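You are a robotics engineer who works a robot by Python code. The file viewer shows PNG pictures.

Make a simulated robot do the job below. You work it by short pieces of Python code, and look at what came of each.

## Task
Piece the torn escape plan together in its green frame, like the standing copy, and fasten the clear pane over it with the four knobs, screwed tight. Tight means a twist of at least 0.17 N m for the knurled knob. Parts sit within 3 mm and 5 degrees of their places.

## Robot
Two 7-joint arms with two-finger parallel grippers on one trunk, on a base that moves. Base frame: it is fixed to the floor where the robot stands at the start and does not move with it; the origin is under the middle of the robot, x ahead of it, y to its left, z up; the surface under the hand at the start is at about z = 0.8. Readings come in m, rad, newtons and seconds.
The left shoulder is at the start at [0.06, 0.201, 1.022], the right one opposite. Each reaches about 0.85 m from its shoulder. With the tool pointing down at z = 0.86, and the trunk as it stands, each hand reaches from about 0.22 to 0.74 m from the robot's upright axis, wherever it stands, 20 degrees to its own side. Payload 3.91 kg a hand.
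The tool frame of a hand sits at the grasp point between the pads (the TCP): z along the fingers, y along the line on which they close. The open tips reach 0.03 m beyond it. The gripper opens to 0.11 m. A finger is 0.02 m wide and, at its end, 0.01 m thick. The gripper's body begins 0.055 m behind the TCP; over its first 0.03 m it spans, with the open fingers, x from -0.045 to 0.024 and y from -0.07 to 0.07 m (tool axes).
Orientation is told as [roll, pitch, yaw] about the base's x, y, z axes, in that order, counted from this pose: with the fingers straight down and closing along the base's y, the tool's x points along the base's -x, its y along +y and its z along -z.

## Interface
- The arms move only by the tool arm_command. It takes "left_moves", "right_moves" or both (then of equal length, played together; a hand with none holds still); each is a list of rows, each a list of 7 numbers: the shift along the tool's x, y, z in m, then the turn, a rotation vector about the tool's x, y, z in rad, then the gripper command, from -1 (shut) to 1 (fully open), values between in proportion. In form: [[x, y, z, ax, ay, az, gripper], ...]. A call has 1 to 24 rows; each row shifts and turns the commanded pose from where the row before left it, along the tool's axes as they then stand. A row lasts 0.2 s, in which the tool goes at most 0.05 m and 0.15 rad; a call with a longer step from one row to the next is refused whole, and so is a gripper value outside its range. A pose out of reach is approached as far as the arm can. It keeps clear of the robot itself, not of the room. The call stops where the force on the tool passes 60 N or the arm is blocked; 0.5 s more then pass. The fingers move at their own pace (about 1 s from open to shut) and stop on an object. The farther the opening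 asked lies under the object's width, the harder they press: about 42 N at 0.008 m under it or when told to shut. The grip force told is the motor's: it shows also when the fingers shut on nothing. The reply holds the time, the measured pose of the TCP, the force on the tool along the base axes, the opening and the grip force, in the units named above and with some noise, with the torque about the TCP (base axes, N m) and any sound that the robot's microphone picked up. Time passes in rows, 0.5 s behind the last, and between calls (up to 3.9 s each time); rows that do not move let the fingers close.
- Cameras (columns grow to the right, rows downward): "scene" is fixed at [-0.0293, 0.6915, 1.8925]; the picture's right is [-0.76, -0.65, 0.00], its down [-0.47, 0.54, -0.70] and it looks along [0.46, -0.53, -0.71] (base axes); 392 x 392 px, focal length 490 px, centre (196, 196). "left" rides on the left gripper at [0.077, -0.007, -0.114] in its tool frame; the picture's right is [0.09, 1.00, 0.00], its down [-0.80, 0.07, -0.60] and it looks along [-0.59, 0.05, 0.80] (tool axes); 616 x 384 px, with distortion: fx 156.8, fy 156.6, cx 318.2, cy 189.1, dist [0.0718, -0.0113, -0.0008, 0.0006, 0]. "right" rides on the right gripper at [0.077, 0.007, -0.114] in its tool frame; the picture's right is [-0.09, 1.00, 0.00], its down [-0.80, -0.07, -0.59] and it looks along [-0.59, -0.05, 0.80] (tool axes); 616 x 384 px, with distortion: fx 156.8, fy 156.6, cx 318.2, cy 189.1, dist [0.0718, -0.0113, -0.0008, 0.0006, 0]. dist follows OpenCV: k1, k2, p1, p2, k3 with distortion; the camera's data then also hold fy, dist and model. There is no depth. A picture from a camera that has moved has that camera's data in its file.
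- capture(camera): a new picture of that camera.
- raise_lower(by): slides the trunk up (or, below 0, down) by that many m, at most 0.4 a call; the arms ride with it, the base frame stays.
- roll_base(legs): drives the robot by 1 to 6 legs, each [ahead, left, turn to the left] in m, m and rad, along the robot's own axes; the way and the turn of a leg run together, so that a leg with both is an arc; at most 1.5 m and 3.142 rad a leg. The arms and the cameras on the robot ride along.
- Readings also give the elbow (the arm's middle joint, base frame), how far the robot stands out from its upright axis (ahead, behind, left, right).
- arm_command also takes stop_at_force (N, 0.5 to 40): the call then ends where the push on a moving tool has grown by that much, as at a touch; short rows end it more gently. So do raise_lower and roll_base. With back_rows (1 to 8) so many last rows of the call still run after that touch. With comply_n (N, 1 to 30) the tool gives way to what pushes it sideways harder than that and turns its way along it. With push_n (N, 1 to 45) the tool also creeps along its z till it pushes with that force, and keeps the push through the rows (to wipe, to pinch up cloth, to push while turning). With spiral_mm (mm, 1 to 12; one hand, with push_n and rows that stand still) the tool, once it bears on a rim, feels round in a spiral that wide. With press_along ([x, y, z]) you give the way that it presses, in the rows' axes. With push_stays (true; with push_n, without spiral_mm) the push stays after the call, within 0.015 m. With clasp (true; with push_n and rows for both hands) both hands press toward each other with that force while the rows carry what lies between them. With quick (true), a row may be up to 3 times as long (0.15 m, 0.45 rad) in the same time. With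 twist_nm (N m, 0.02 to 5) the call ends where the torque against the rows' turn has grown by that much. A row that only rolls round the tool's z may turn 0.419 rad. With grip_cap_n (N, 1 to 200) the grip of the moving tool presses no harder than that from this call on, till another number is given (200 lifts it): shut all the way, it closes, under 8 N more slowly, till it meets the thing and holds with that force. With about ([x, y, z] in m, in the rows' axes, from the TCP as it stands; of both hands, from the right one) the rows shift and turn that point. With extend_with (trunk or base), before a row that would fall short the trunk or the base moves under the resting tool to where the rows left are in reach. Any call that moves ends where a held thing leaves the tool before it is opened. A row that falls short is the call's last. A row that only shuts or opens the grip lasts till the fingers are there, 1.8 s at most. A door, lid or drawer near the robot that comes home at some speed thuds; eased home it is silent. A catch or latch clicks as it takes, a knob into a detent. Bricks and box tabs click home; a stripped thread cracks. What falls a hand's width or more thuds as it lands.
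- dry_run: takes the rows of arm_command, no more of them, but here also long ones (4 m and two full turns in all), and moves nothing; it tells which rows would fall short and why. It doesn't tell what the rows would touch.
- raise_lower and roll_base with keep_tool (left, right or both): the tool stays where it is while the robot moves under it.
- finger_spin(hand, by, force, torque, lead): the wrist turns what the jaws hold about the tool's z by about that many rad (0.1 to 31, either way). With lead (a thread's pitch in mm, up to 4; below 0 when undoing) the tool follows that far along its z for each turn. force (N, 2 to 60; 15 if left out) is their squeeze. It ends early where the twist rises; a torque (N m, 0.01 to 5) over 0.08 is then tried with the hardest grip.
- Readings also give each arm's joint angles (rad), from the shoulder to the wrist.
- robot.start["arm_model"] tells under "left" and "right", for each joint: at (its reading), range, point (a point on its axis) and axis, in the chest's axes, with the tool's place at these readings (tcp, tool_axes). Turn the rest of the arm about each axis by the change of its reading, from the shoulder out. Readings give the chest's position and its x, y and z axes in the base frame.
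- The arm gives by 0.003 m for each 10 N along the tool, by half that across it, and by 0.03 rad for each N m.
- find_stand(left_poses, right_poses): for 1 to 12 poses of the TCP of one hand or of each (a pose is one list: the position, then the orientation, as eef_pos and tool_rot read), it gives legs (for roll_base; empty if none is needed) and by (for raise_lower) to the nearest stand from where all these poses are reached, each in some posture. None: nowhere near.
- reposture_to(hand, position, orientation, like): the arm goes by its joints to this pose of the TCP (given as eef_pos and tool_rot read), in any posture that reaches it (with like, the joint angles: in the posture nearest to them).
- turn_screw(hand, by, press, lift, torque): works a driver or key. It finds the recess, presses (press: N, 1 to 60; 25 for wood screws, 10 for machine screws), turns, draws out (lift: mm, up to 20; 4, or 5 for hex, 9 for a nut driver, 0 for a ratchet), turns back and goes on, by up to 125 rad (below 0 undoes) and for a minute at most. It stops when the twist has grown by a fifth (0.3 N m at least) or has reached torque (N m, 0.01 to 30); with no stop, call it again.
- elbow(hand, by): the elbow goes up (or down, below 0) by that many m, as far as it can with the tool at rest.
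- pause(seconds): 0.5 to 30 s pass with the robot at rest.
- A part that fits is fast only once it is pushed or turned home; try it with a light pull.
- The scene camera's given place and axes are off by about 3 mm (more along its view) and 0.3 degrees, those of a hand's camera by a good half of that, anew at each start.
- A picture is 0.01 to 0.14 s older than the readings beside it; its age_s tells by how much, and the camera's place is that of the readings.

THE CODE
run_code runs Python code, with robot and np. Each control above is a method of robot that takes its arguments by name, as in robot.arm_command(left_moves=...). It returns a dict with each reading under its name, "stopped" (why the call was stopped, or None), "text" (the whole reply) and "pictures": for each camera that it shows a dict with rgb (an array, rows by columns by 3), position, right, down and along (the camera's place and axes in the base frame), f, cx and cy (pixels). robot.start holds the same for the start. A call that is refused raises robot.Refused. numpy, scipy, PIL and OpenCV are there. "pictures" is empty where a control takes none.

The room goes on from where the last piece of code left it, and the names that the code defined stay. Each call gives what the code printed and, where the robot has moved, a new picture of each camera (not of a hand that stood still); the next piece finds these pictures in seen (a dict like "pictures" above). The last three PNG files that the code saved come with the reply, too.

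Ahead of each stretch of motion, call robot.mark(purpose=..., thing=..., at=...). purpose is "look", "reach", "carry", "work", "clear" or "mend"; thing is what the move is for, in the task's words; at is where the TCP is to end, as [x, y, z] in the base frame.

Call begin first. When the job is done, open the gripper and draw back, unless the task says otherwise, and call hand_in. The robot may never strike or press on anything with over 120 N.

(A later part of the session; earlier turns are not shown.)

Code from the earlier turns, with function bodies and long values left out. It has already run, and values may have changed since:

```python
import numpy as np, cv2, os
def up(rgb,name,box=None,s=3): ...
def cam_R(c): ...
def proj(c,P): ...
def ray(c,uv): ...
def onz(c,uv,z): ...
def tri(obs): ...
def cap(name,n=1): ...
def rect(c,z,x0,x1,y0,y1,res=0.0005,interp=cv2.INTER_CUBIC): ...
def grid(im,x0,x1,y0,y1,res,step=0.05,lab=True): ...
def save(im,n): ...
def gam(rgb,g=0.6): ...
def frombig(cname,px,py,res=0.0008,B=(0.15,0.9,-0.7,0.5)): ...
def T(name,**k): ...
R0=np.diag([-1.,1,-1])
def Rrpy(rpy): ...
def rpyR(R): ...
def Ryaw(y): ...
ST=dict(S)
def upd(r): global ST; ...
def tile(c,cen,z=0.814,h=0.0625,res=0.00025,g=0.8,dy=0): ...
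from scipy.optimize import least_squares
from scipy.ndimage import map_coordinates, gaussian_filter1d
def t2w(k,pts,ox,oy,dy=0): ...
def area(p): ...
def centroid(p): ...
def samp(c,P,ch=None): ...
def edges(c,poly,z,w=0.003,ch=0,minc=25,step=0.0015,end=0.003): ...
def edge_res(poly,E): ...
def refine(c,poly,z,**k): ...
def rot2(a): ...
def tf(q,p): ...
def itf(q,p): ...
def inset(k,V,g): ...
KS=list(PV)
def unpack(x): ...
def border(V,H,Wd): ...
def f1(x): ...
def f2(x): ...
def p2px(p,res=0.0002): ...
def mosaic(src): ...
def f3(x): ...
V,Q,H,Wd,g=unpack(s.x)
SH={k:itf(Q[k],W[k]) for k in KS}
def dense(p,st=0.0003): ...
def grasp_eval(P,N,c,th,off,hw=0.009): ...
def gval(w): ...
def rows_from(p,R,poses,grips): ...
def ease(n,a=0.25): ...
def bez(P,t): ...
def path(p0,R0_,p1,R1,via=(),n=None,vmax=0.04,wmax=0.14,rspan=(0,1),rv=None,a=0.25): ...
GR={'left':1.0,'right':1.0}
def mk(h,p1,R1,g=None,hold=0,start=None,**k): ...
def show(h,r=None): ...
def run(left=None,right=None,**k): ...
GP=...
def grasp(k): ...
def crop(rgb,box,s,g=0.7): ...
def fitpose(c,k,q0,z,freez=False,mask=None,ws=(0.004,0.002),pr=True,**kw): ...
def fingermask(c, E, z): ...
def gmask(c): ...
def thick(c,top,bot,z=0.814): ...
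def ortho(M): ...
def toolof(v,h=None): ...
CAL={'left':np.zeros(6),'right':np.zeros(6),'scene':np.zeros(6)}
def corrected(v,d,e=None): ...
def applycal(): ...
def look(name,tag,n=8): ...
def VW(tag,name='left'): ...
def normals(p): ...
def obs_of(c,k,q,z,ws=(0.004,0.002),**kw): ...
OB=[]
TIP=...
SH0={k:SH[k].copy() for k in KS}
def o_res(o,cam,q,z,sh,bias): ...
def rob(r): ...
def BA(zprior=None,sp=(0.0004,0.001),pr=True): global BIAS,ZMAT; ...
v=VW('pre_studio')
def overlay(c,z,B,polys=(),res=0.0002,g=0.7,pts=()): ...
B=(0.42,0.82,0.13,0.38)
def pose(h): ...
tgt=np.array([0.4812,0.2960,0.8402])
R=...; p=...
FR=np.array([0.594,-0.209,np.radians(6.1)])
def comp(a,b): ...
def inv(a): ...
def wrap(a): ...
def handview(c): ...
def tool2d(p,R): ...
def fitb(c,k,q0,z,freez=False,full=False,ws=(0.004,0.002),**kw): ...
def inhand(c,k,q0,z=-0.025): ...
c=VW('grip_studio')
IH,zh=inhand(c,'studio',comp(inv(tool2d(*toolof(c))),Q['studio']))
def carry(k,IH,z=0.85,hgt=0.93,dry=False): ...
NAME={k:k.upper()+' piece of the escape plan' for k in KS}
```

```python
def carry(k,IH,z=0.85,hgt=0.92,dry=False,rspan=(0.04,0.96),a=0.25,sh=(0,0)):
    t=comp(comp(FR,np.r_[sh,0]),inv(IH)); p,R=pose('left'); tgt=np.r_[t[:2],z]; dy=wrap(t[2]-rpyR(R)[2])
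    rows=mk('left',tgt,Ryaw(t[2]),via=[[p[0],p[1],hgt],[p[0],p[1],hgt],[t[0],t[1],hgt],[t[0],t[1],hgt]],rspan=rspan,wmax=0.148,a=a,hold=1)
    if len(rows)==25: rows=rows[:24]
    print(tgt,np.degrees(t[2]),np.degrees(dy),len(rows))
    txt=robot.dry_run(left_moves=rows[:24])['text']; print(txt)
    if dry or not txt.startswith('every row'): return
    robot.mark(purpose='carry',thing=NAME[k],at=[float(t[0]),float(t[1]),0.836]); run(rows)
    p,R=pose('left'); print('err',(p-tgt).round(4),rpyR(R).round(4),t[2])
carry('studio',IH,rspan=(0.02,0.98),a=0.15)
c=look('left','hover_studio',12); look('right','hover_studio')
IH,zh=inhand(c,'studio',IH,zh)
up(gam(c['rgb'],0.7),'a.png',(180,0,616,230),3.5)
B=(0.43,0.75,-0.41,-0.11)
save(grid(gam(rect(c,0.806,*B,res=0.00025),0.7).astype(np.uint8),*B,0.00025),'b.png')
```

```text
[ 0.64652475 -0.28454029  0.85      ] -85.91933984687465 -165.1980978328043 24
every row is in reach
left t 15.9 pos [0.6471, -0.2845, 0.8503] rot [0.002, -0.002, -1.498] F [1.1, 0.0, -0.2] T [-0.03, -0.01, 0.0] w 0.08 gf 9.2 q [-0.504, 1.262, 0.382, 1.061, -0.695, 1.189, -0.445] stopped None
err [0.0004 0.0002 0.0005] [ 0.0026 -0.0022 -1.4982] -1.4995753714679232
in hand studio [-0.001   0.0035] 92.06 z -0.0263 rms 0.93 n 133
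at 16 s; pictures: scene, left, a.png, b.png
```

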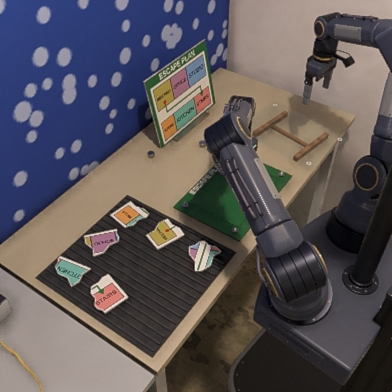

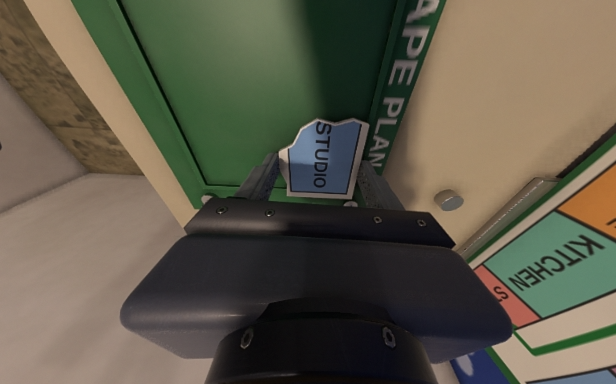

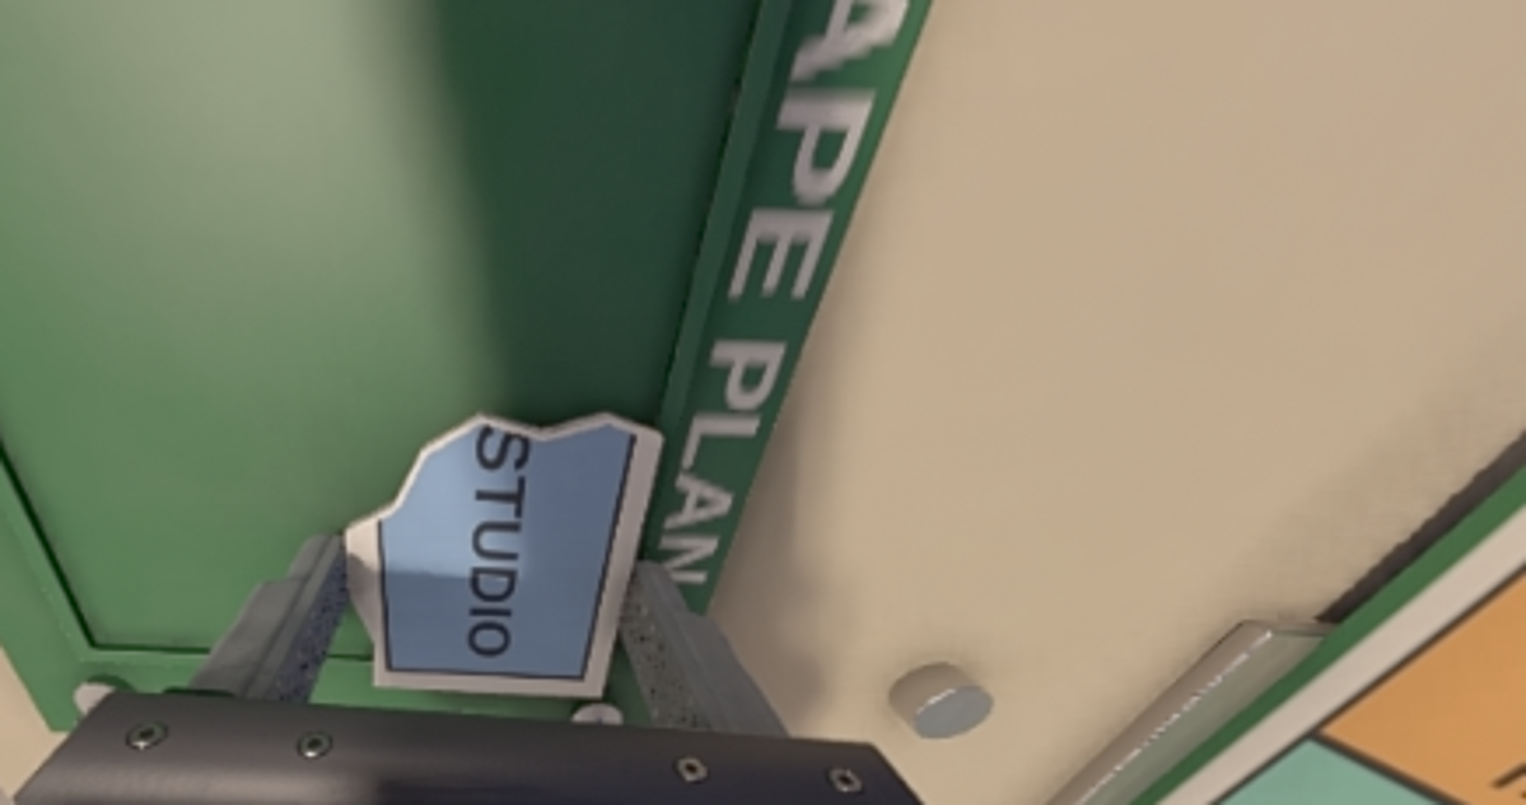

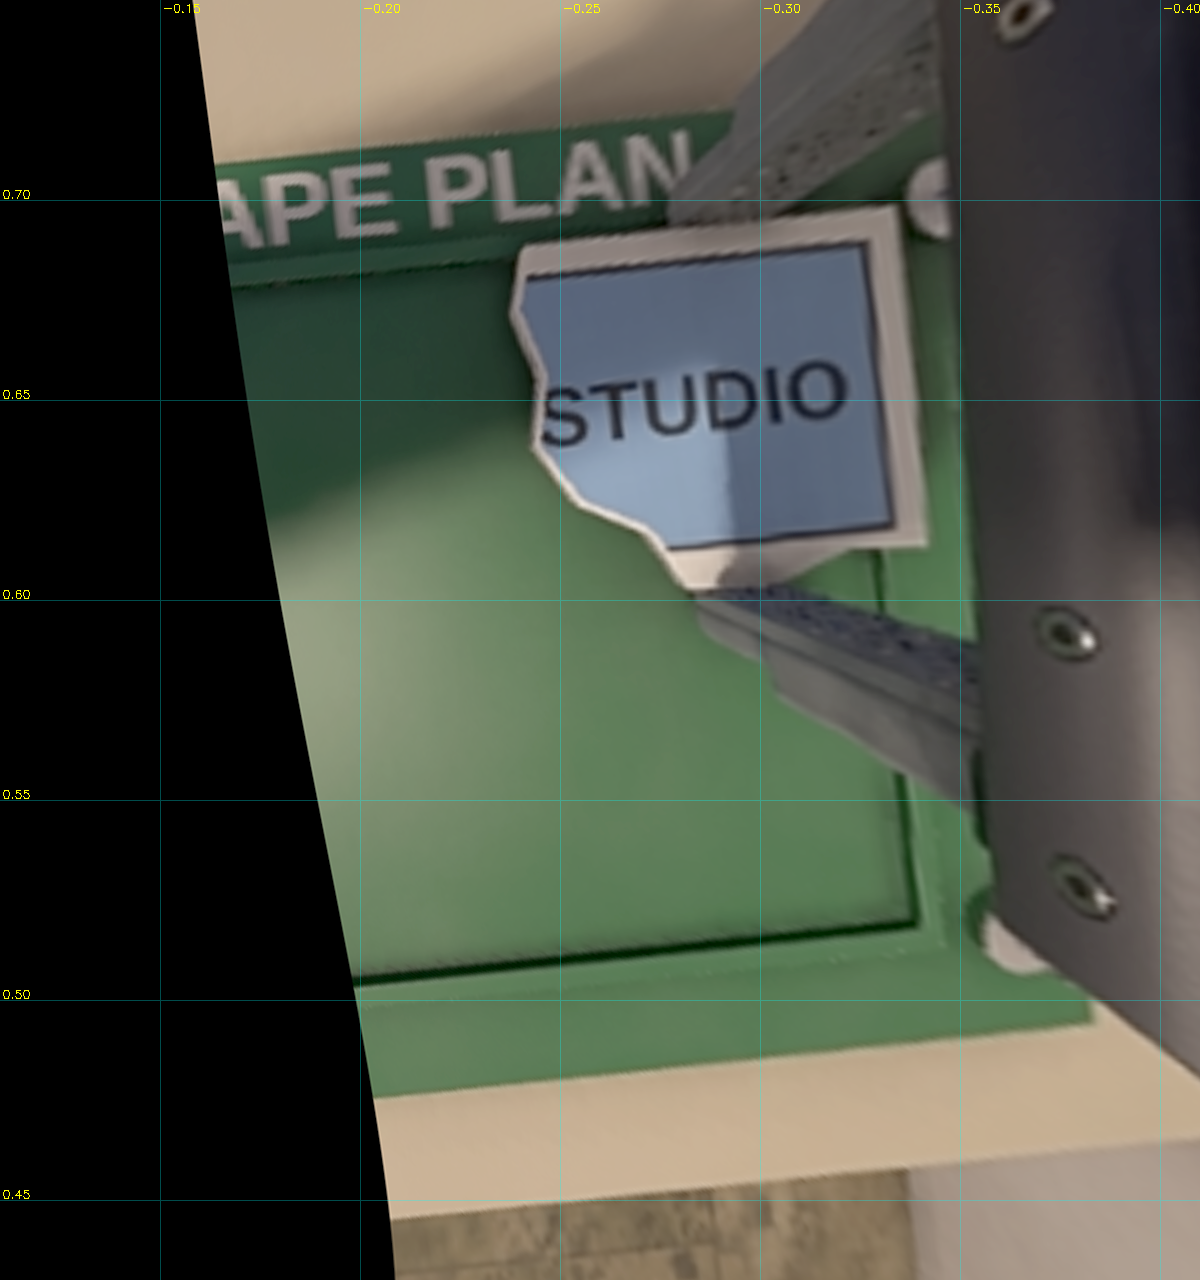

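```python
def line_obs(c,a,b,z,kind,n,w=0.004,step=0.003,avoid=None):
    # a,b world 2d; n outward normal; kind 'dark' (band centre) or 'rise' (dark to light outward)
    l=np.linalg.norm(b-a); d=(b-a)/l; ts=np.arange(-w,w+1e-9,0.0001); out=[]
    for s in np.arange(0.006,l-0.006,step):
        p=a+d*s
        if not fingermask(c,np.array([[0,*(p-n*w)],[0,*(p+n*w)]]),z).all(): continue
        if avoid is not None and avoid(c,np.r_[p,z]): continue
        v=np.mean([samp(c,np.c_[p+d*e+ts[:,None]*n,np.full(len(ts),z)],1 if kind=='dark' else 0) for e in(-0.001,0,0.001)],0)
        if np.isnan(v).any(): continue
        if kind=='dark':
            vs=gaussian_filter1d(v,5); j=np.argmin(vs)
            if j<8 or j>len(ts)-9: continue
            lev=min(vs[:j].max(),vs[j:].max())
            if lev-vs[j]<0.12*lev: continue
            wt=np.maximum(0,(lev*0.6+vs[j]*0.4)-vs)*(abs(ts-ts[j])<0.0025); t=(wt*ts).sum()/wt.sum()
        else:
            g=np.gradient(gaussian_filter1d(v,2)); j=np.argmax(g)
            if j<3 or j>len(ts)-4 or v[j:].max()-v[:j].min()<40: continue
            t=ts[j]
        out.append(proj(c,np.r_[p+t*n,z]))
    return np.array(out).reshape(-1,2)
FM=dict(a=0.0865,b=0.1215,top=0.116,bot=0.116,side=0.165,zf=0.804,zw=0.8055)
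def frame_lines(F):
    a,b=F['a'],F['b']; t,bo,s=F['top'],F['bot'],F['side']
    return {'wT':((a,-b),(a,b),F['zw'],'dark',(1,0)),'wB':((-a,-b),(-a,b),F['zw'],'dark',(-1,0)),'wL':((-a,b),(a,b),F['zw'],'dark',(0,1)),'wR':((-a,-b),(a,-b),F['zw'],'dark',(0,-1)),
     'oT':((t,-s),(t,s),F['zf'],'rise',(1,0)),'oB':((-bo,-s),(-bo,s),F['zf'],'rise',(-1,0)),'oL':((-bo,s),(t,s),F['zf'],'rise',(0,1)),'oR':((-bo,-s),(t,-s),F['zf'],'rise',(0,-1))}
def heldavoid(k,IH,zh):
    def f(c,P):
        if '_hp' not in c: c['_hp']=proj(handview(c),np.c_[tf(IH,SH[k]),np.full(len(SH[k]),zh)]).astype(np.float32)
        return cv2.pointPolygonTest(c['_hp'],tuple(map(float,proj(c,P))),True)>-5
    return f
def frame_obs(c,avoid=None,only=None):
    out=[]
    for nm,(a,b,z,kind,n) in frame_lines(FM).items():
        if only and nm not in only: continue
        A,Bb=tf(FR,np.array(a)),tf(FR,np.array(b)); N=rot2(FR[2])@np.array(n,float); facing=(c['position'][:2]-A)@N
        if facing>-0.01: 
            if kind=='dark' or facing<0.01: continue
            z=0.8
        uv=line_obs(c,A,Bb,z,kind,N,avoid=avoid,w=0.004 if nm!='oT' else 0.0025)
        if len(uv)>3: out.append(dict(v=c,nm=nm,d=ray(c,uv)@cam_R(c).T,uv=uv,foot=facing>0))
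    return out
def f_res(o,cam,FR,F):
    a,b,z,kind,n=frame_lines(F)[o['nm']]
    if o['foot']: z=F.get('zt',0.8)
    d=o['d']@cam_R(cam); t=(z-cam['position'][2])/d[:,2]; P=cam['position']+d*t[:,None]
    return (itf(FR,P[:,:2])-np.array(a))@np.array(n,float),t*o['d'][:,2]/157
FO=frame_obs(VW('start'))+frame_obs(VW('base1'))+frame_obs(c,heldavoid('studio',IH,zh))
for o in FO:
    r_,_=f_res(o,o['v'],FR,FM); print(o['v']['tag'],o['nm'],len(r_),(np.median(r_)*1000).round(2),(np.std(r_)*1000).round(2),o['foot'])
g=VW('grip_studio')
for k in('stairs','kitchen'):
    o=obs_of(g,k,Q[k],0.814); o['grp']='mat_'+k; OB.append(o)
o=obs_of(g,'studio',Q['studio'],0.814); o['grp']='grip_studio'; OB.append(o)
FM['zt']=0.8; FK_=list(FM)
def BA(zprior=(0.8145,0.0006),sp=(0.0005,0.0012),pr=True):
    global BIAS,ZMAT,FR
    grps=sorted({o['grp'] for o in OB}); x=[*CAL['left'],ZMAT,*BIAS,*FR,*[FM[k] for k in FK_]]; ix={}
    for g_ in grps: ix[g_]=len(x); x+=list([o for o in OB if o['grp']==g_][-1]['q'])
    for k in KS: ix[k]=len(x); x+=list(SH[k].ravel())
    vs={id(o['v']):o['v'] for o in OB+FO}
    for i,v in vs.items(): ix[i]=len(x); x+=list(v.get('e',np.zeros(6)))
    def f(x):
        r=[x[:3]/0.0015,x[3:6]/0.003,x[7:10]/0.3]; cams={i:corrected(v,x[:6],x[ix[i]:ix[i]+6]) for i,v in vs.items()}
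        sh={k:x[ix[k]:ix[k]+SH[k].size].reshape(-1,2) for k in KS}; F=dict(zip(FK_,x[13:13+len(FK_)]))
        for o in OB: r.append(rob(1.3*o_res(o,cams[id(o['v'])],x[ix[o['grp']]:ix[o['grp']]+3],F['zf']+0.005 if o['grp'].startswith('set') else x[6],sh[o['k']],x[7:10])))
        for o in FO:
            e,mpp=f_res(o,cams[id(o['v'])],x[10:13],F); r.append(rob(e/(0.25*mpp))*min(1,np.sqrt(12/len(e))))
        for k in KS: r.append((sh[k]-SH0[k]).ravel()/0.005)
        for i in vs: r+= [x[ix[i]:ix[i]+3]/sp[0],x[ix[i]+3:ix[i]+6]/sp[1]]
        v=OB[0]['v']; p,R=toolof(v); r.append((proj(corrected(v,x[:6]),p+np.array(TIP['left'][0])@R.T)-TIP['left'][1]).ravel()/np.tile([0.3,0.6],4))
        r.append([(x[6]-zprior[0])/zprior[1],(F['zw']-F['zf']-0.0015)/0.0004,(F['zt']-0.8)/0.002,(F['b']-0.1215)/0.005])
        return np.concatenate(r)
    s=least_squares(f,np.array(x),x_scale='jac',max_nfev=12); x=s.x
    sd=np.sqrt(np.diag(np.linalg.pinv(s.jac.T@s.jac)))
    print('cal',(x[:6]*1000).round(2),'+-',(sd[:6]*1000).round(2),'z %.4f +- %.4f'%(x[6],sd[6]),'bias',x[7:10].round(2),'cost',s.cost.round(1),len(s.fun))
    CAL['left']=x[:6].copy(); applycal(); BIAS=x[7:10].copy(); ZMAT=x[6]; FR=x[10:13].copy(); FM.update(zip(FK_,x[13:13+len(FK_)]))
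    print('FR',FR[:2].round(4),np.degrees(FR[2]).round(2),(sd[10:13]*1000).round(2),{k:(round(float(FM[k]),4),round(float(sd[13+i]*1000),1)) for i,k in enumerate(FK_)})
    for k in KS:
        SH[k]=x[ix[k]:ix[k]+SH[k].size].reshape(-1,2).copy()
        if 'mat_'+k in ix: Q[k]=x[ix['mat_'+k]:ix['mat_'+k]+3].copy()
    for o in OB: o['q']=x[ix[o['grp']]:ix[o['grp']]+3].copy()
    for i,v in vs.items():
        v['e']=x[ix[i]:ix[i]+6].copy()
        if pr: print(v['tag'],(v['e']*1000).round(2))
BA()
def best(v): return corrected(v,CAL[v['name']],v.get('e'))
for o in FO:
    r_,_=f_res(o,best(o['v']),FR,FM); print(o['v']['tag'],o['nm'],len(r_),(np.median(r_)*1000).round(2),(np.std(r_)*1000).round(2),o['foot'])
print((SH['studio']*1000).round(1))
```

```text
start oT 6 2.0 0.0 False
start oB 54 1.4 0.48 True
start oL 35 0.1 0.17 True
start oR 72 2.2 0.7 False
base1 wT 25 0.38 0.27 False
base1 wB 33 -1.25 0.16 False
base1 wR 54 0.46 0.22 False
base1 oT 11 2.1 0.04 False
base1 oB 106 1.5 0.34 False
base1 oL 74 2.2 0.23 True
base1 oR 72 -0.3 0.37 False
hover_studio wT 22 0.48 0.25 False
hover_studio wB 45 1.73 0.17 False
hover_studio wR 4 -0.17 0.09 False
hover_studio oB 52 3.5 0.09 False
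cal [-0.91  0.68 -0.74 -0.79 -0.03 -0.64] +- [0.21 0.31 0.34 0.96 1.   1.03] z 0.8140 +- 0.0004 bias [0.44 0.23 0.08] cost 382.8 3458
FR [ 0.5937 -0.206 ] 6.12 [0.44 0.51 1.23] {'a': (0.0854, 0.2), 'b': (0.1213, 0.4), 'top': (0.1167, 0.3), 'bot': (0.1174, 0.3), 'side': (0.1652, 0.4), 'zf': (0.8066, 0.7), 'zw': (0.8092, 0.7), 'zt': (0.803, 0.7)}
start [ 1.04  0.5  -0.42 -0.65  1.35  0.54]
base1 [ 0.6   0.08  0.   -0.13 -0.9   0.66]
pre_studio [-0.65 -1.18  0.05  1.02  2.42  0.16]
low_studio [ 0.34 -0.48 -0.4  -0.07 -0.93 -0.93]
grip_studio [ 0.02  0.12 -0.56  0.54 -0.4   0.32]
hover_studio [-0.16 -0.33  0.16  0.6  -0.14 -0.76]
start oT 6 -0.15 0.0 False
start oB 54 0.1 0.48 True
start oL 35 -0.05 0.16 True
start oR 72 0.04 0.7 False
base1 wT 25 -0.13 0.26 False
base1 wB 33 -0.23 0.12 False
base1 wR 54 -0.01 0.2 False
base1 oT 11 -0.0 0.08 False
base1 oB 106 0.15 0.22 False
base1 oL 74 0.04 0.22 True
base1 oR 72 -0.04 0.37 False
hover_studio wT 22 0.04 0.25 False
hover_studio wB 45 0.1 0.09 False
hover_studio wR 4 0.01 0.07 False
hover_studio oB 52 -0.06 0.07 False
[[   9.1 -119.5]
 [  10.7 -101.9]
 [   3.8  -85. ]
 [   5.4  -65.1]
 [  18.3  -58.3]
 [  26.4  -43.3]
 [  40.5  -35. ]
 [  55.6  -38.5]
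 [  71.2  -33.7]
 [  84.3  -37.7]
 [  84.2 -119.5]]
at 16 s; pictures: none, as the robot has not moved
```

```python
def besttool(v):
    w=corrected(v,v.get('e',np.zeros(6))); w.pop('raw'); return toolof(w)
c=VW('hover_studio'); IH,zh=inhand(c,'studio',IH,zh)
p,R=besttool(c); print(p,rpyR(R),pose('left')[0])
SHIFT={'studio':(0.0003,-0.0008)}
t=comp(comp(FR,np.r_[SHIFT['studio'],0]),inv(IH)); print(t)
def descend(t,zs,start,**k):
    ps=[(np.r_[t[:2],z],Ryaw(t[2])) for z in zs]
    r=run(rows_from(*start,ps,[GR['left']]*len(ps)),**k); p,R=pose('left'); print('now',p.round(4),rpyR(R).round(4),'aim',t.round(4)); return r
descend(t,[0.846,0.8435,0.842,0.841,0.840,0.839,0.838,0.837,0.836],(p,R),stop_at_force=3)
c=look('left','touch_studio',12); IH2,zh2=inhand(c,'studio',IH,zh)
def rimpoly(FRx=None):
    a,b=FM['a'],FM['b']; return tf(FR if FRx is None else FRx,np.array([(a,b),(a,-b),(-a,-b),(-a,b)]))
p,R=toolof(c)
B=(0.49,0.73,-0.37,-0.16)
save(overlay(c,p[2]-0.03,B,[(rimpoly(),(255,255,0)),(tf(comp(tool2d(p,R),IH2),SH['studio']),(255,0,0))],0.00017,0.6),'a.png')
```

```text
in hand studio [-0.0009  0.0035] 92.08 z -0.0264 rms 0.92 n 133
[ 0.6466267  -0.2839497   0.85032515] [ 0.00266505 -0.00176918 -1.49786488] [ 0.6469722  -0.28432831  0.85050035]
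[ 0.64665592 -0.28209446 -1.50019843]
left t 17.3 pos [0.6462, -0.2828, 0.8444] rot [-0.002, 0.006, -1.499] F [0.5, 0.7, -0.1] T [0.03, -0.04, 0.04] w 0.08 gf 9.5 q [-0.503, 1.272, 0.377, 1.058, -0.695, 1.187, -0.447] stopped stopped in row 5 (left hand): the force on the tool changed by as much as was asked; the commanded pose now lies on the row's line, as far along as the tool got
now [ 0.6464 -0.2826  0.8443] [-0.0017  0.0061 -1.4984] aim [ 0.6467 -0.2821 -1.5002]
in hand studio [-0.0008  0.0035] 92.01 z -0.0265 rms 0.74 n 134
at 17 s; pictures: scene, left, a.png
```

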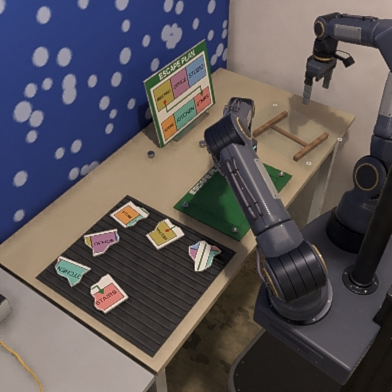

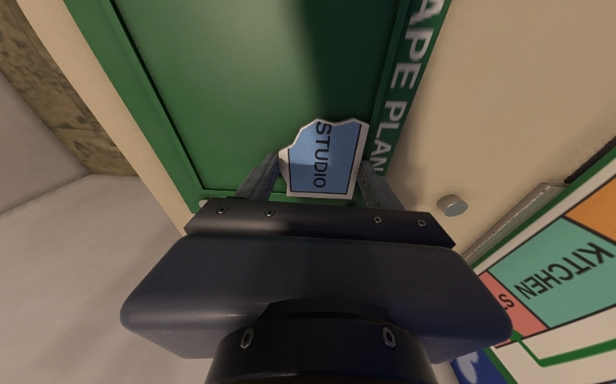

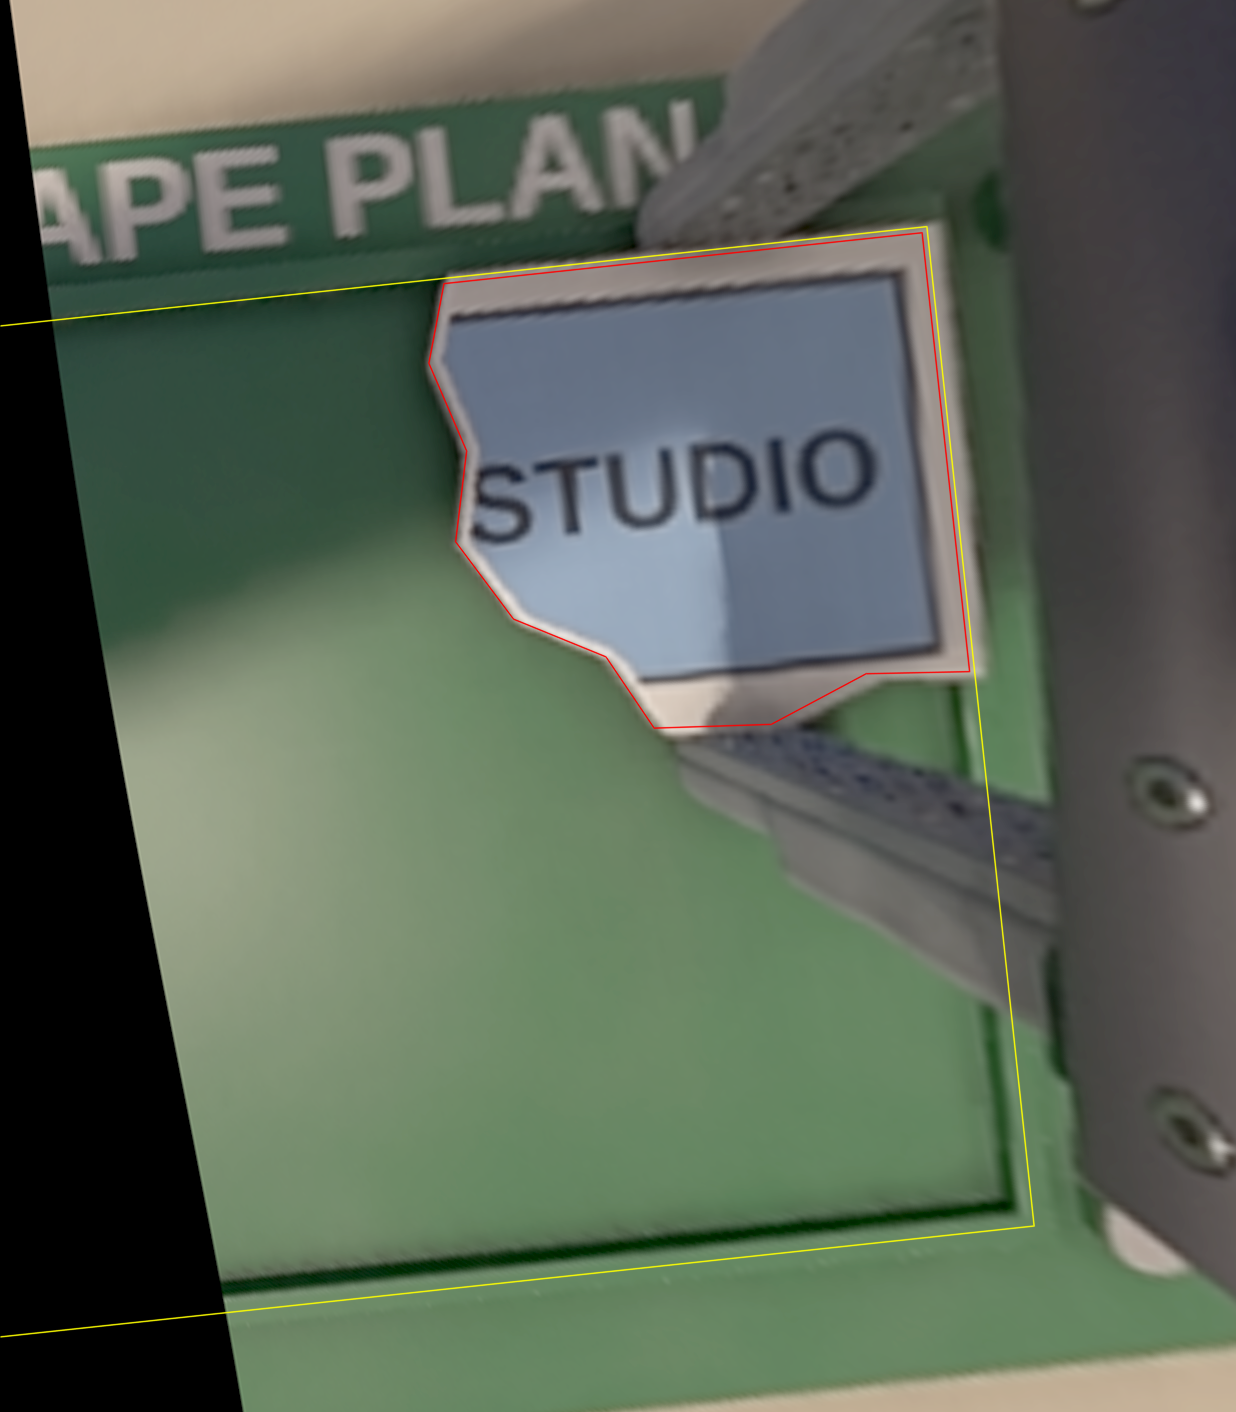

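```python
TIP['left']=([(a,b,0.0312) for a,b,_ in TIP['left'][0]],TIP['left'][1])
c=VW('touch_studio'); FO+=frame_obs(c,heldavoid('studio',IH,zh))
# the right wall, where the coarse gripper mask hid it
for v in (c,VW('hover_studio')):
    m=v['_m']; v['_m']=m*0; N=rot2(FR[2])@np.array([0,-1.])
    uv=np.vstack([line_obs(v,tf(FR,np.array([x0,-FM['b']])),tf(FR,np.array([x1,-FM['b']])),FM['zw'],'dark',N,w=0.003,step=0.002) for x0,x1 in((-0.086,-0.052),(-0.011,0.009))]); v['_m']=m
    FO.append(dict(v=v,nm='wR',d=ray(v,uv)@cam_R(v).T,uv=uv,foot=False))
BA(zprior=(0.814,0.0008))
for o in FO[-7:]:
    r_,_=f_res(o,best(o['v']),FR,FM); print(o['v']['tag'],o['nm'],len(r_),(np.median(r_)*1000).round(2),(np.std(r_)*1000).round(2),o['foot'])
IH,zh=inhand(c,'studio',IH,zh)
q=comp(inv(FR),comp(tool2d(*besttool(c)),IH)); print(besttool(c)[0],q,(tf(q,SH['studio'])*1000).round(1)[[0,9,10]])
```

```text
cal [-0.94 -0.01  0.14 -0.95  0.31 -1.98] +- [0.2  0.3  0.35 0.87 0.93 0.92] z 0.8131 +- 0.0005 bias [0.43 0.25 0.08] cost 409.9 3638
FR [ 0.5938 -0.2055] 6.17 [0.33 0.42 1.11] {'a': (0.0849, 0.2), 'b': (0.1209, 0.4), 'top': (0.1176, 0.2), 'bot': (0.1167, 0.2), 'side': (0.165, 0.4), 'zf': (0.8063, 0.6), 'zw': (0.8091, 0.7), 'zt': (0.8024, 0.7)}
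start [ 1.01  0.51 -0.41 -1.2   1.52  0.26]
base1 [ 0.79  0.25 -0.03 -0.57 -0.81  0.83]
pre_studio [-0.64 -1.18 -0.05  1.03  2.39  0.09]
low_studio [ 0.32 -0.44 -0.51 -0.02 -0.9  -0.95]
grip_studio [-0.02  0.16 -0.66  0.56 -0.35  0.34]
hover_studio [-0.17 -0.48  0.17  0.73 -0.13 -0.37]
touch_studio [-0.15 -0.06  0.32  0.67 -0.29 -0.51]
touch_studio wT 21 -0.09 0.23 False
touch_studio wB 44 0.02 0.07 False
touch_studio wR 4 -0.12 0.1 False
touch_studio oT 22 0.07 0.05 False
touch_studio oB 53 -0.0 0.08 False
touch_studio wR 15 0.05 0.15 False
hover_studio wR 15 -0.02 0.09 False
in hand studio [-0.0009  0.0035] 92.1 z -0.0274 rms 0.77 n 133
[ 0.64649722 -0.282411    0.84377247] [-0.00035068 -0.00151879  0.00206487] [[   9.  -120.9]
 [  84.   -39.1]
 [  84.  -120.7]]
at 17 s; pictures: none, as the robot has not moved
```

```python
def nudge(h,d,dyaw=0,n=1,hold=0,g=None,**k):
    p,R=pose(h)
    if g is not None: GR[h]=g
    rows=[[*map(float,R.T@np.array(d)/n),*map(float,R.T@np.array([0,0,dyaw])/n),GR[h]]]*n+[[0]*6+[GR[h]]]*hold
    return run(**{h:rows},**k)
def localframe(c,obs,pobs=()):
    # this view's pose error, from the frame's lines and the pieces already set
    def f(e):
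        cam=corrected(c,CAL['left'],e); r=[e[:3]/0.0006,e[3:]/0.0015]
        for o in obs:
            d,mpp=f_res(o,cam,FR,FM); r.append(rob(d/(0.25*mpp))*min(1,np.sqrt(12/len(d))))
        for o in pobs: r.append(rob(1.3*o_res(o,cam,SET[o['k']],FM['zf']+0.005,SH[o['k']],BIAS)))
        return np.concatenate(r)
    c['e']=least_squares(f,np.zeros(6),x_scale=0.001).x; print('view err',(c['e']*1000).round(2),[(o['nm'],len(o['d']),float((np.median(f_res(o,best(c),FR,FM)[0])*1000).round(2))) for o in obs])
def wR_extra(v,segs):
    m=gmask(v); v['_m']=m*0; N=rot2(FR[2])@np.array([0,-1.])
    uv=np.vstack([line_obs(v,tf(FR,np.array([x0,-FM['b']])),tf(FR,np.array([x1,-FM['b']])),FM['zw'],'dark',N,w=0.003,step=0.002) for x0,x1 in segs]); v['_m']=m
    return [dict(v=v,nm='wR',d=ray(v,uv)@cam_R(v).T,uv=uv,foot=False)]
nudge('left',[0,0.0007,-0.0012],hold=2); print(ST.get('left_mean force'))
c=look('left','down_studio',12); ob=frame_obs(c,heldavoid('studio',IH,zh))+wR_extra(c,((-0.086,-0.052),(-0.011,0.009))); localframe(c,ob); FO+=ob
IH,zh=inhand(c,'studio',IH,zh)
q=comp(inv(FR),comp(tool2d(*besttool(c)),IH)); print(besttool(c)[0],q,(tf(q,SH['studio'])*1000).round(1)[[0,9,10]])
```

```text
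left t 18.0 pos [0.646, -0.2825, 0.8443] rot [-0.001, 0.005, -1.497] F [0.9, -1.6, 2.2] T [-0.04, -0.16, -0.05] w 0.08 gf 9.0 q [-0.503, 1.271, 0.375, 1.063, -0.696, 1.182, -0.445] stopped None
[-0.11, -0.03, 1.78]
view err [-0.03 -0.11  0.3   0.76 -0.58 -0.96] [('wT', 21, -0.23), ('wB', 44, -0.01), ('oT', 31, 0.12), ('oB', 52, 0.01), ('wR', 16, 0.03)]
in hand studio [-0.0008  0.0035] 92.1 z -0.0275 rms 0.71 n 132
[ 0.64631291 -0.28214296  0.84360328] [-0.00040222 -0.00125987  0.00116772] [[   8.9 -120.6]
 [  83.9  -38.9]
 [  83.8 -120.5]]
at 18 s; pictures: scene
```

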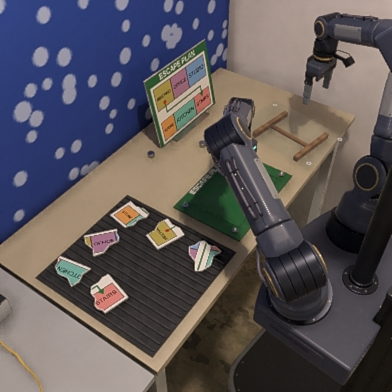

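```python
robot.mark(purpose='clear',thing=NAME['studio'],at=[0.646,-0.282,0.844])
GR['left']=gval(0.088); r=run([[0,0,0,0,0,0,GR['left']]])
c=look('left','rel_studio',12); IH2,zh2=inhand(c,'studio',IH,zh-0.003)
ob=frame_obs(c,heldavoid('studio',IH2,zh2))+wR_extra(c,((-0.086,-0.058),(-0.011,0.009))); localframe(c,ob)
q=comp(inv(FR),comp(tool2d(*besttool(c)),IH2)); print(besttool(c)[0],q,(tf(q,SH['studio'])*1000).round(1)[[0,9,10]])
save(np.vstack([crop(VW('down_studio')['rgb'],(190,105,420,215),6),crop(c['rgb'],(190,105,420,215),6)]),'a.png')
```

```text
left t 18.8 pos [0.6458, -0.2826, 0.8442] rot [0.001, 0.005, -1.498] F [-1.5, 0.5, 3.2] T [-0.02, -0.08, 0.0] w 0.0881 gf 0.0 q [-0.503, 1.271, 0.375, 1.063, -0.696, 1.182, -0.445] stopped None
in hand studio [-0.0009  0.0036] 92.17 z -0.0313 rms 0.80 n 164
view err [-0.12  0.4   1.37 -0.64 -0.15 -0.21] [('wT', 21, -0.16), ('wB', 45, -0.03), ('wR', 4, -0.17), ('oT', 35, 0.08), ('oB', 53, 0.04), ('wR', 12, 0.06)]
[ 0.64621746 -0.28211654  0.84349845] [-0.00047053 -0.00121912  0.00258334] [[   9.  -120.6]
 [  83.9  -38.7]
 [  83.9 -120.4]]
at 19 s; pictures: scene, left, a.png
```

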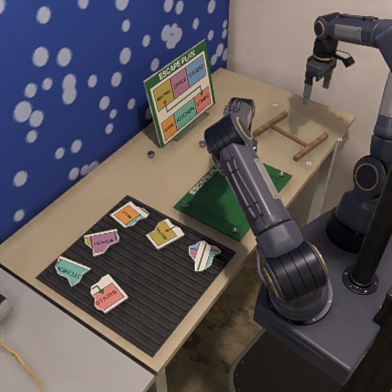

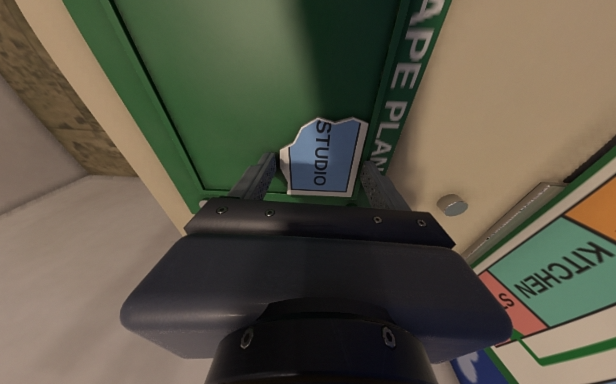

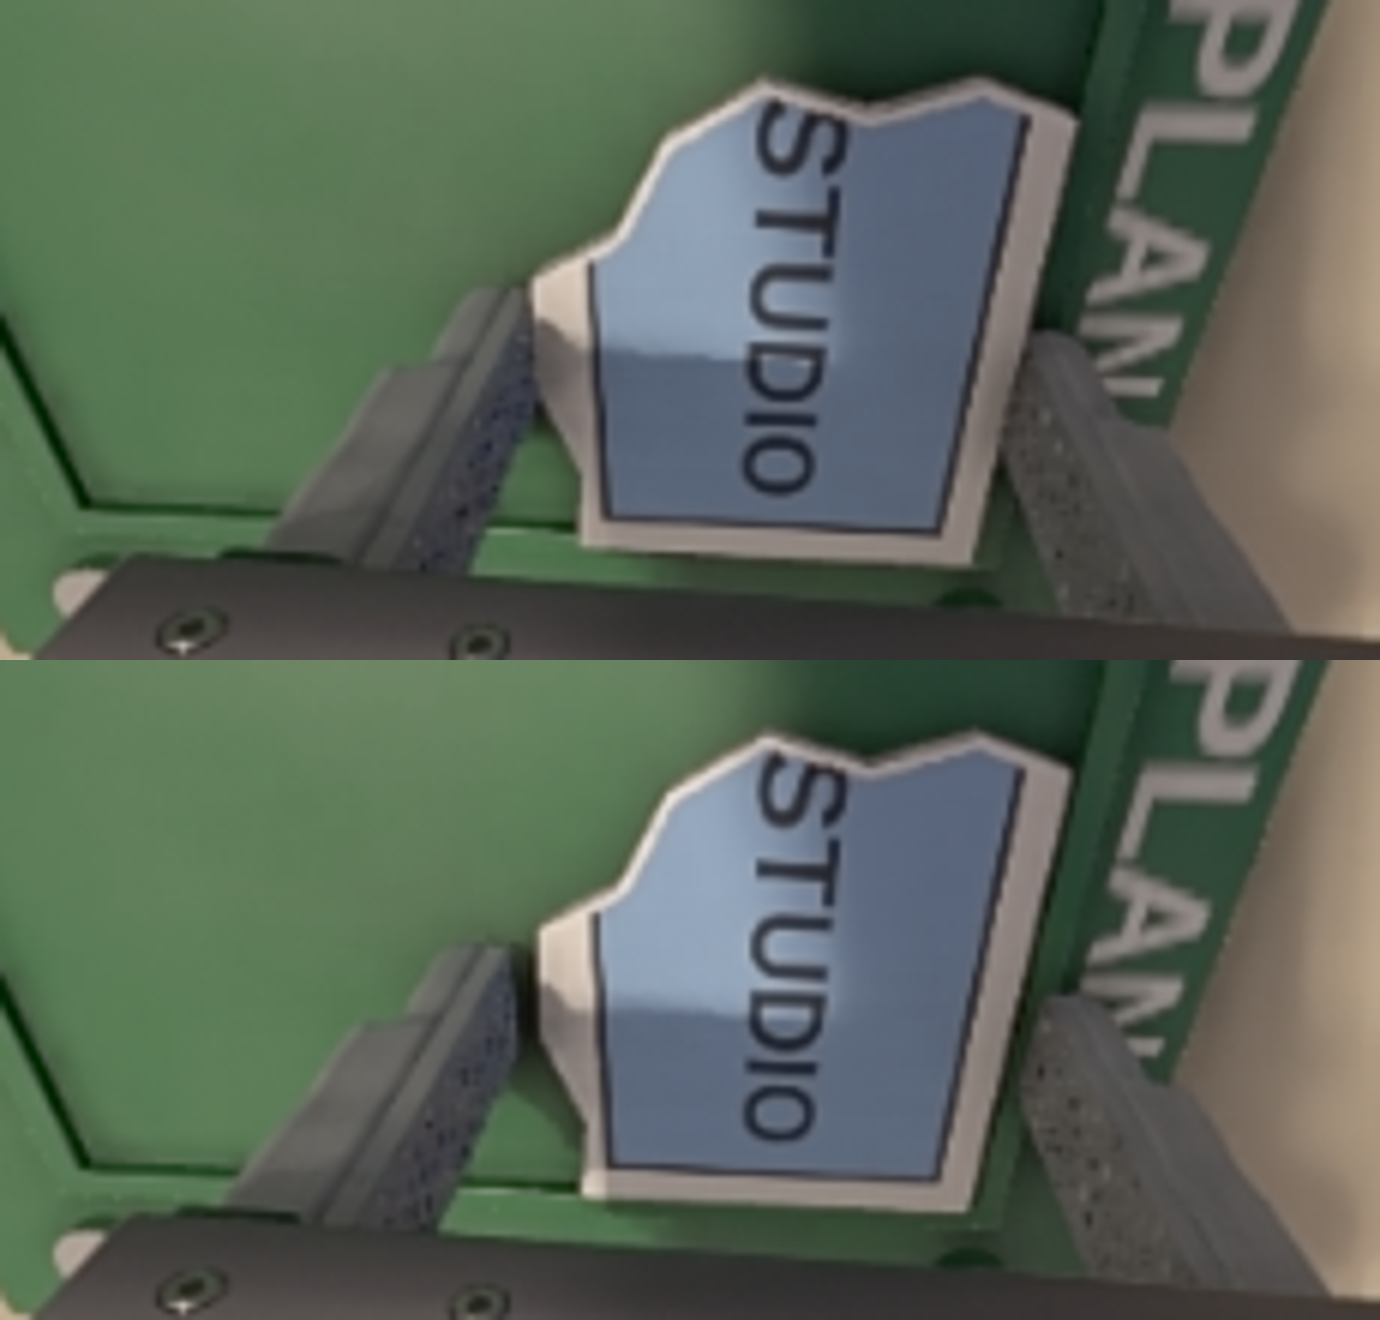

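```python
SET={'studio':comp(FR,q)}
FO+=ob; o=obs_of(c,'studio',SET['studio'],0.812); o['grp']='set_studio'; OB.append(o)
def reach(k,z=0.852,hgt=0.92,extra=0.016):
    m,y,q=grasp(k); p,R=pose('left'); tgt=np.r_[m,z]; g0=GR['left']
    rows=mk('left',tgt,Ryaw(y),g=gval(min(0.11,q['w']+extra)),via=[[p[0],p[1],hgt],[p[0],p[1],hgt],[m[0],m[1],hgt],[m[0],m[1],hgt]],rspan=(0.05,0.93),wmax=0.148,hold=1,vmax=0.047,a=0.3)
    rows[0][6]=g0; rows[1][6]=g0
    if len(rows)==25: rows=rows[:24]
    txt=robot.dry_run(left_moves=rows[:24])['text']; print(len(rows),txt)
    if not txt.startswith('every row'): return
    robot.mark(purpose='reach',thing=NAME[k],at=[float(m[0]),float(m[1]),0.8415]); run(rows)
    p,R=pose('left'); print('err',(p-tgt).round(4),rpyR(R).round(4),y)
    c=look('left','low_'+k,12)
    for j in KS:
        if j in SET or fingermask(c,np.c_[np.zeros(len(SH[j])),tf(Q[j],SH[j])],ZMAT).mean()<0.45: continue
        o=obs_of(c,j,Q[j],ZMAT); o['grp']='mat_'+j; OB.append(o); print(j,len(o['i']),((tf(o['q'],centroid(SH[j]))-tf(Q[j],centroid(SH[j])))*1000).round(1),np.degrees(o['q'][2]-Q[j][2]).round(2))
    return c
c=reach('stairs')
BA(zprior=(0.8135,0.0008))
print(grasp('stairs'),besttool(c)[0])
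B=(0.53,0.83,0.12,0.40)
save(overlay(best(c),ZMAT,B,[(tf(Q[k],SH[k]),(255,0,0)) for k in KS],0.00025),'a.png')
```

```text
20 every row is in reach
left t 23.6 pos [0.6256, 0.306, 0.8493] rot [-0.006, 0.003, -0.17] F [0.0, -0.5, -0.8] T [-0.01, 0.0, -0.01] w 0.0822 gf 0.0 q [0.471, 0.595, 0.009, 1.552, -0.41, 0.878, -0.384] stopped None
err [ 0.0022  0.0001 -0.0026] [-0.0056  0.0013 -0.1709] -0.16175160277775674
stairs 171 [0.3 0.3] -0.21
meeting 184 [0.2 1.1] -0.34
cal [-0.98 -0.01  0.14 -0.71  0.43 -2.51] +- [0.17 0.28 0.33 0.66 0.74 0.78] z 0.8128 +- 0.0004 bias [0.43 0.22 0.09] cost 540.4 4510
FR [ 0.5938 -0.2052] 6.2 [0.25 0.35 0.93] {'a': (0.0845, 0.1), 'b': (0.1204, 0.3), 'top': (0.1173, 0.1), 'bot': (0.1163, 0.2), 'side': (0.1643, 0.3), 'zf': (0.8071, 0.5), 'zw': (0.8099, 0.5), 'zt': (0.802, 0.7)}
start [ 1.04  0.54 -0.45 -1.47  1.55  0.06]
base1 [ 0.57  0.48  0.08 -0.7  -0.47  1.12]
pre_studio [-0.68 -1.19 -0.02  0.91  2.38  0.42]
low_studio [ 0.28 -0.47 -0.45 -0.03 -0.91 -0.62]
grip_studio [-0.02  0.13 -0.64  0.72 -0.36  0.58]
rel_studio [-0.11  0.27  0.84 -0.69  0.32  0.05]
low_stairs [-0.01 -0.22 -0.06  0.13 -1.1  -1.31]
hover_studio [-0.11 -0.58 -0.12  0.93 -0.41 -0.27]
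touch_studio [-0.17 -0.13 -0.18  0.83  0.15 -0.04]
down_studio [-0.04 -0.2  -0.23  0.73 -0.09 -0.47]
(array([0.62357302, 0.30671227]), np.float64(-0.1594768250367651), {'ang': np.float64(34.85578693501631), 'w': np.float64(0.06694272603206224), 'mid': array([-0.02501566, -0.08565397]), 'fl': [np.float64(0.000984769106463862), np.float64(0.017699636353474962)], 'com': np.float64(0.007020708242672038), 'u': array([-0.,  1.]), 't': array([1., 0.])}) [0.62510199 0.30670418 0.8494058 ]
at 24 s; pictures: scene, left, a.png
```

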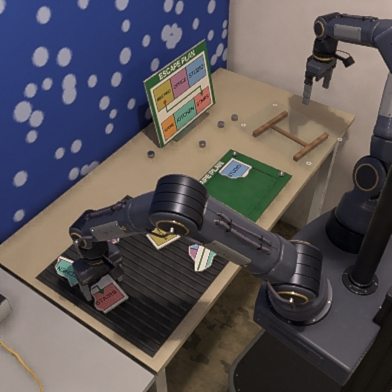

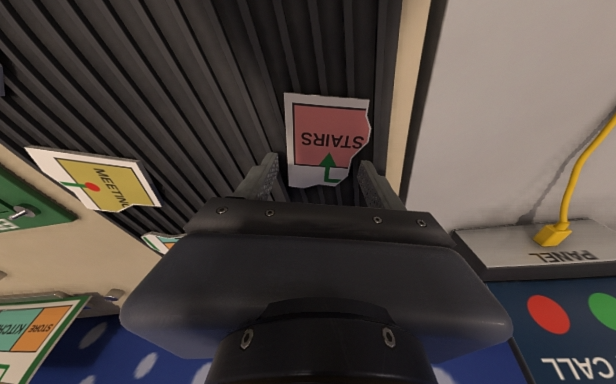

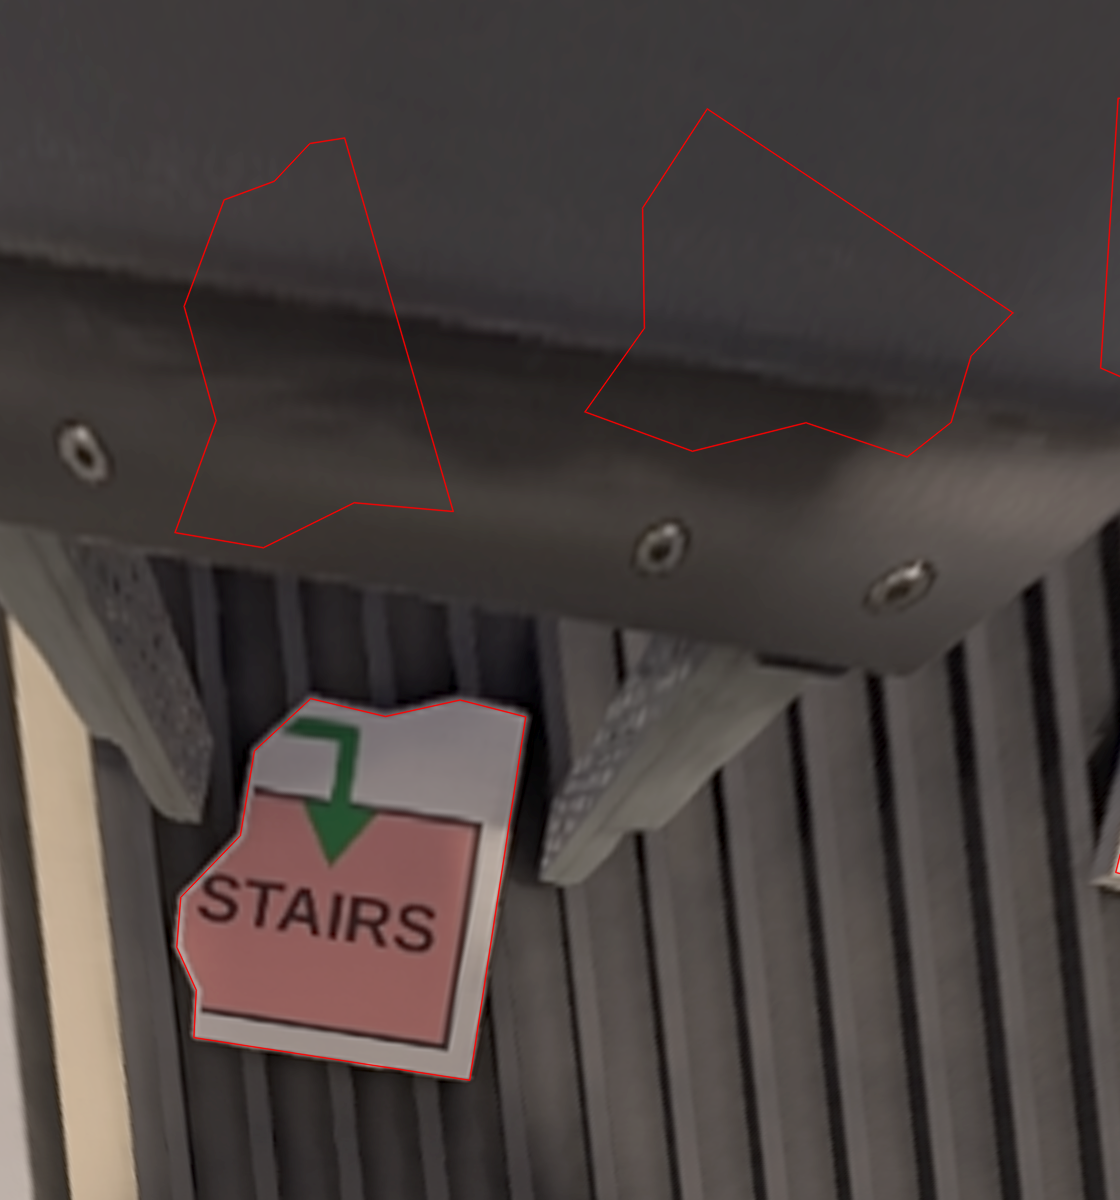

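```python
GP['stairs']=(0,0.0208)
def pick(k,z=0.8415,cap=10):
    m,y,q=grasp(k); st=besttool(VW('low_'+k)); tgt=np.r_[m,z]; print('w',q['w'],'ang',q['ang'])
    rows=mk('left',tgt,Ryaw(y),start=st,n=3); GR['left']=-1
    run(rows+[[0]*6+[-1]],grip_cap_n=cap)
    p,R=pose('left'); print('err',(p-tgt).round(4),rpyR(R).round(4),y)
    c=look('left','grip_'+k,12); up(gam(c['rgb'],0.7),'a.png',(220,80,420,220),6)
    return inhand(c,k,comp(inv(tool2d(p,R)),Q[k]),ZMAT-p[2])
IH,zh=pick('stairs')
```

```text
w 0.06595608849316928 ang 0.49211156782997006
left t 26.2 pos [0.6281, 0.3036, 0.842] rot [0.001, 0.004, -0.152] F [-0.5, 0.1, 0.1] T [0.01, 0.01, -0.01] w 0.0657 gf 7.9 q [0.456, 0.616, -0.005, 1.548, -0.419, 0.862, -0.349] stopped None
err [-0.0002 -0.0013  0.0009] [ 0.0028  0.0051 -0.1525] -0.1594768250367651
in hand stairs [-0.0213  0.0013] -0.54 z -0.0287 rms 0.72 n 137
at 26 s; pictures: scene, left, a.png
```

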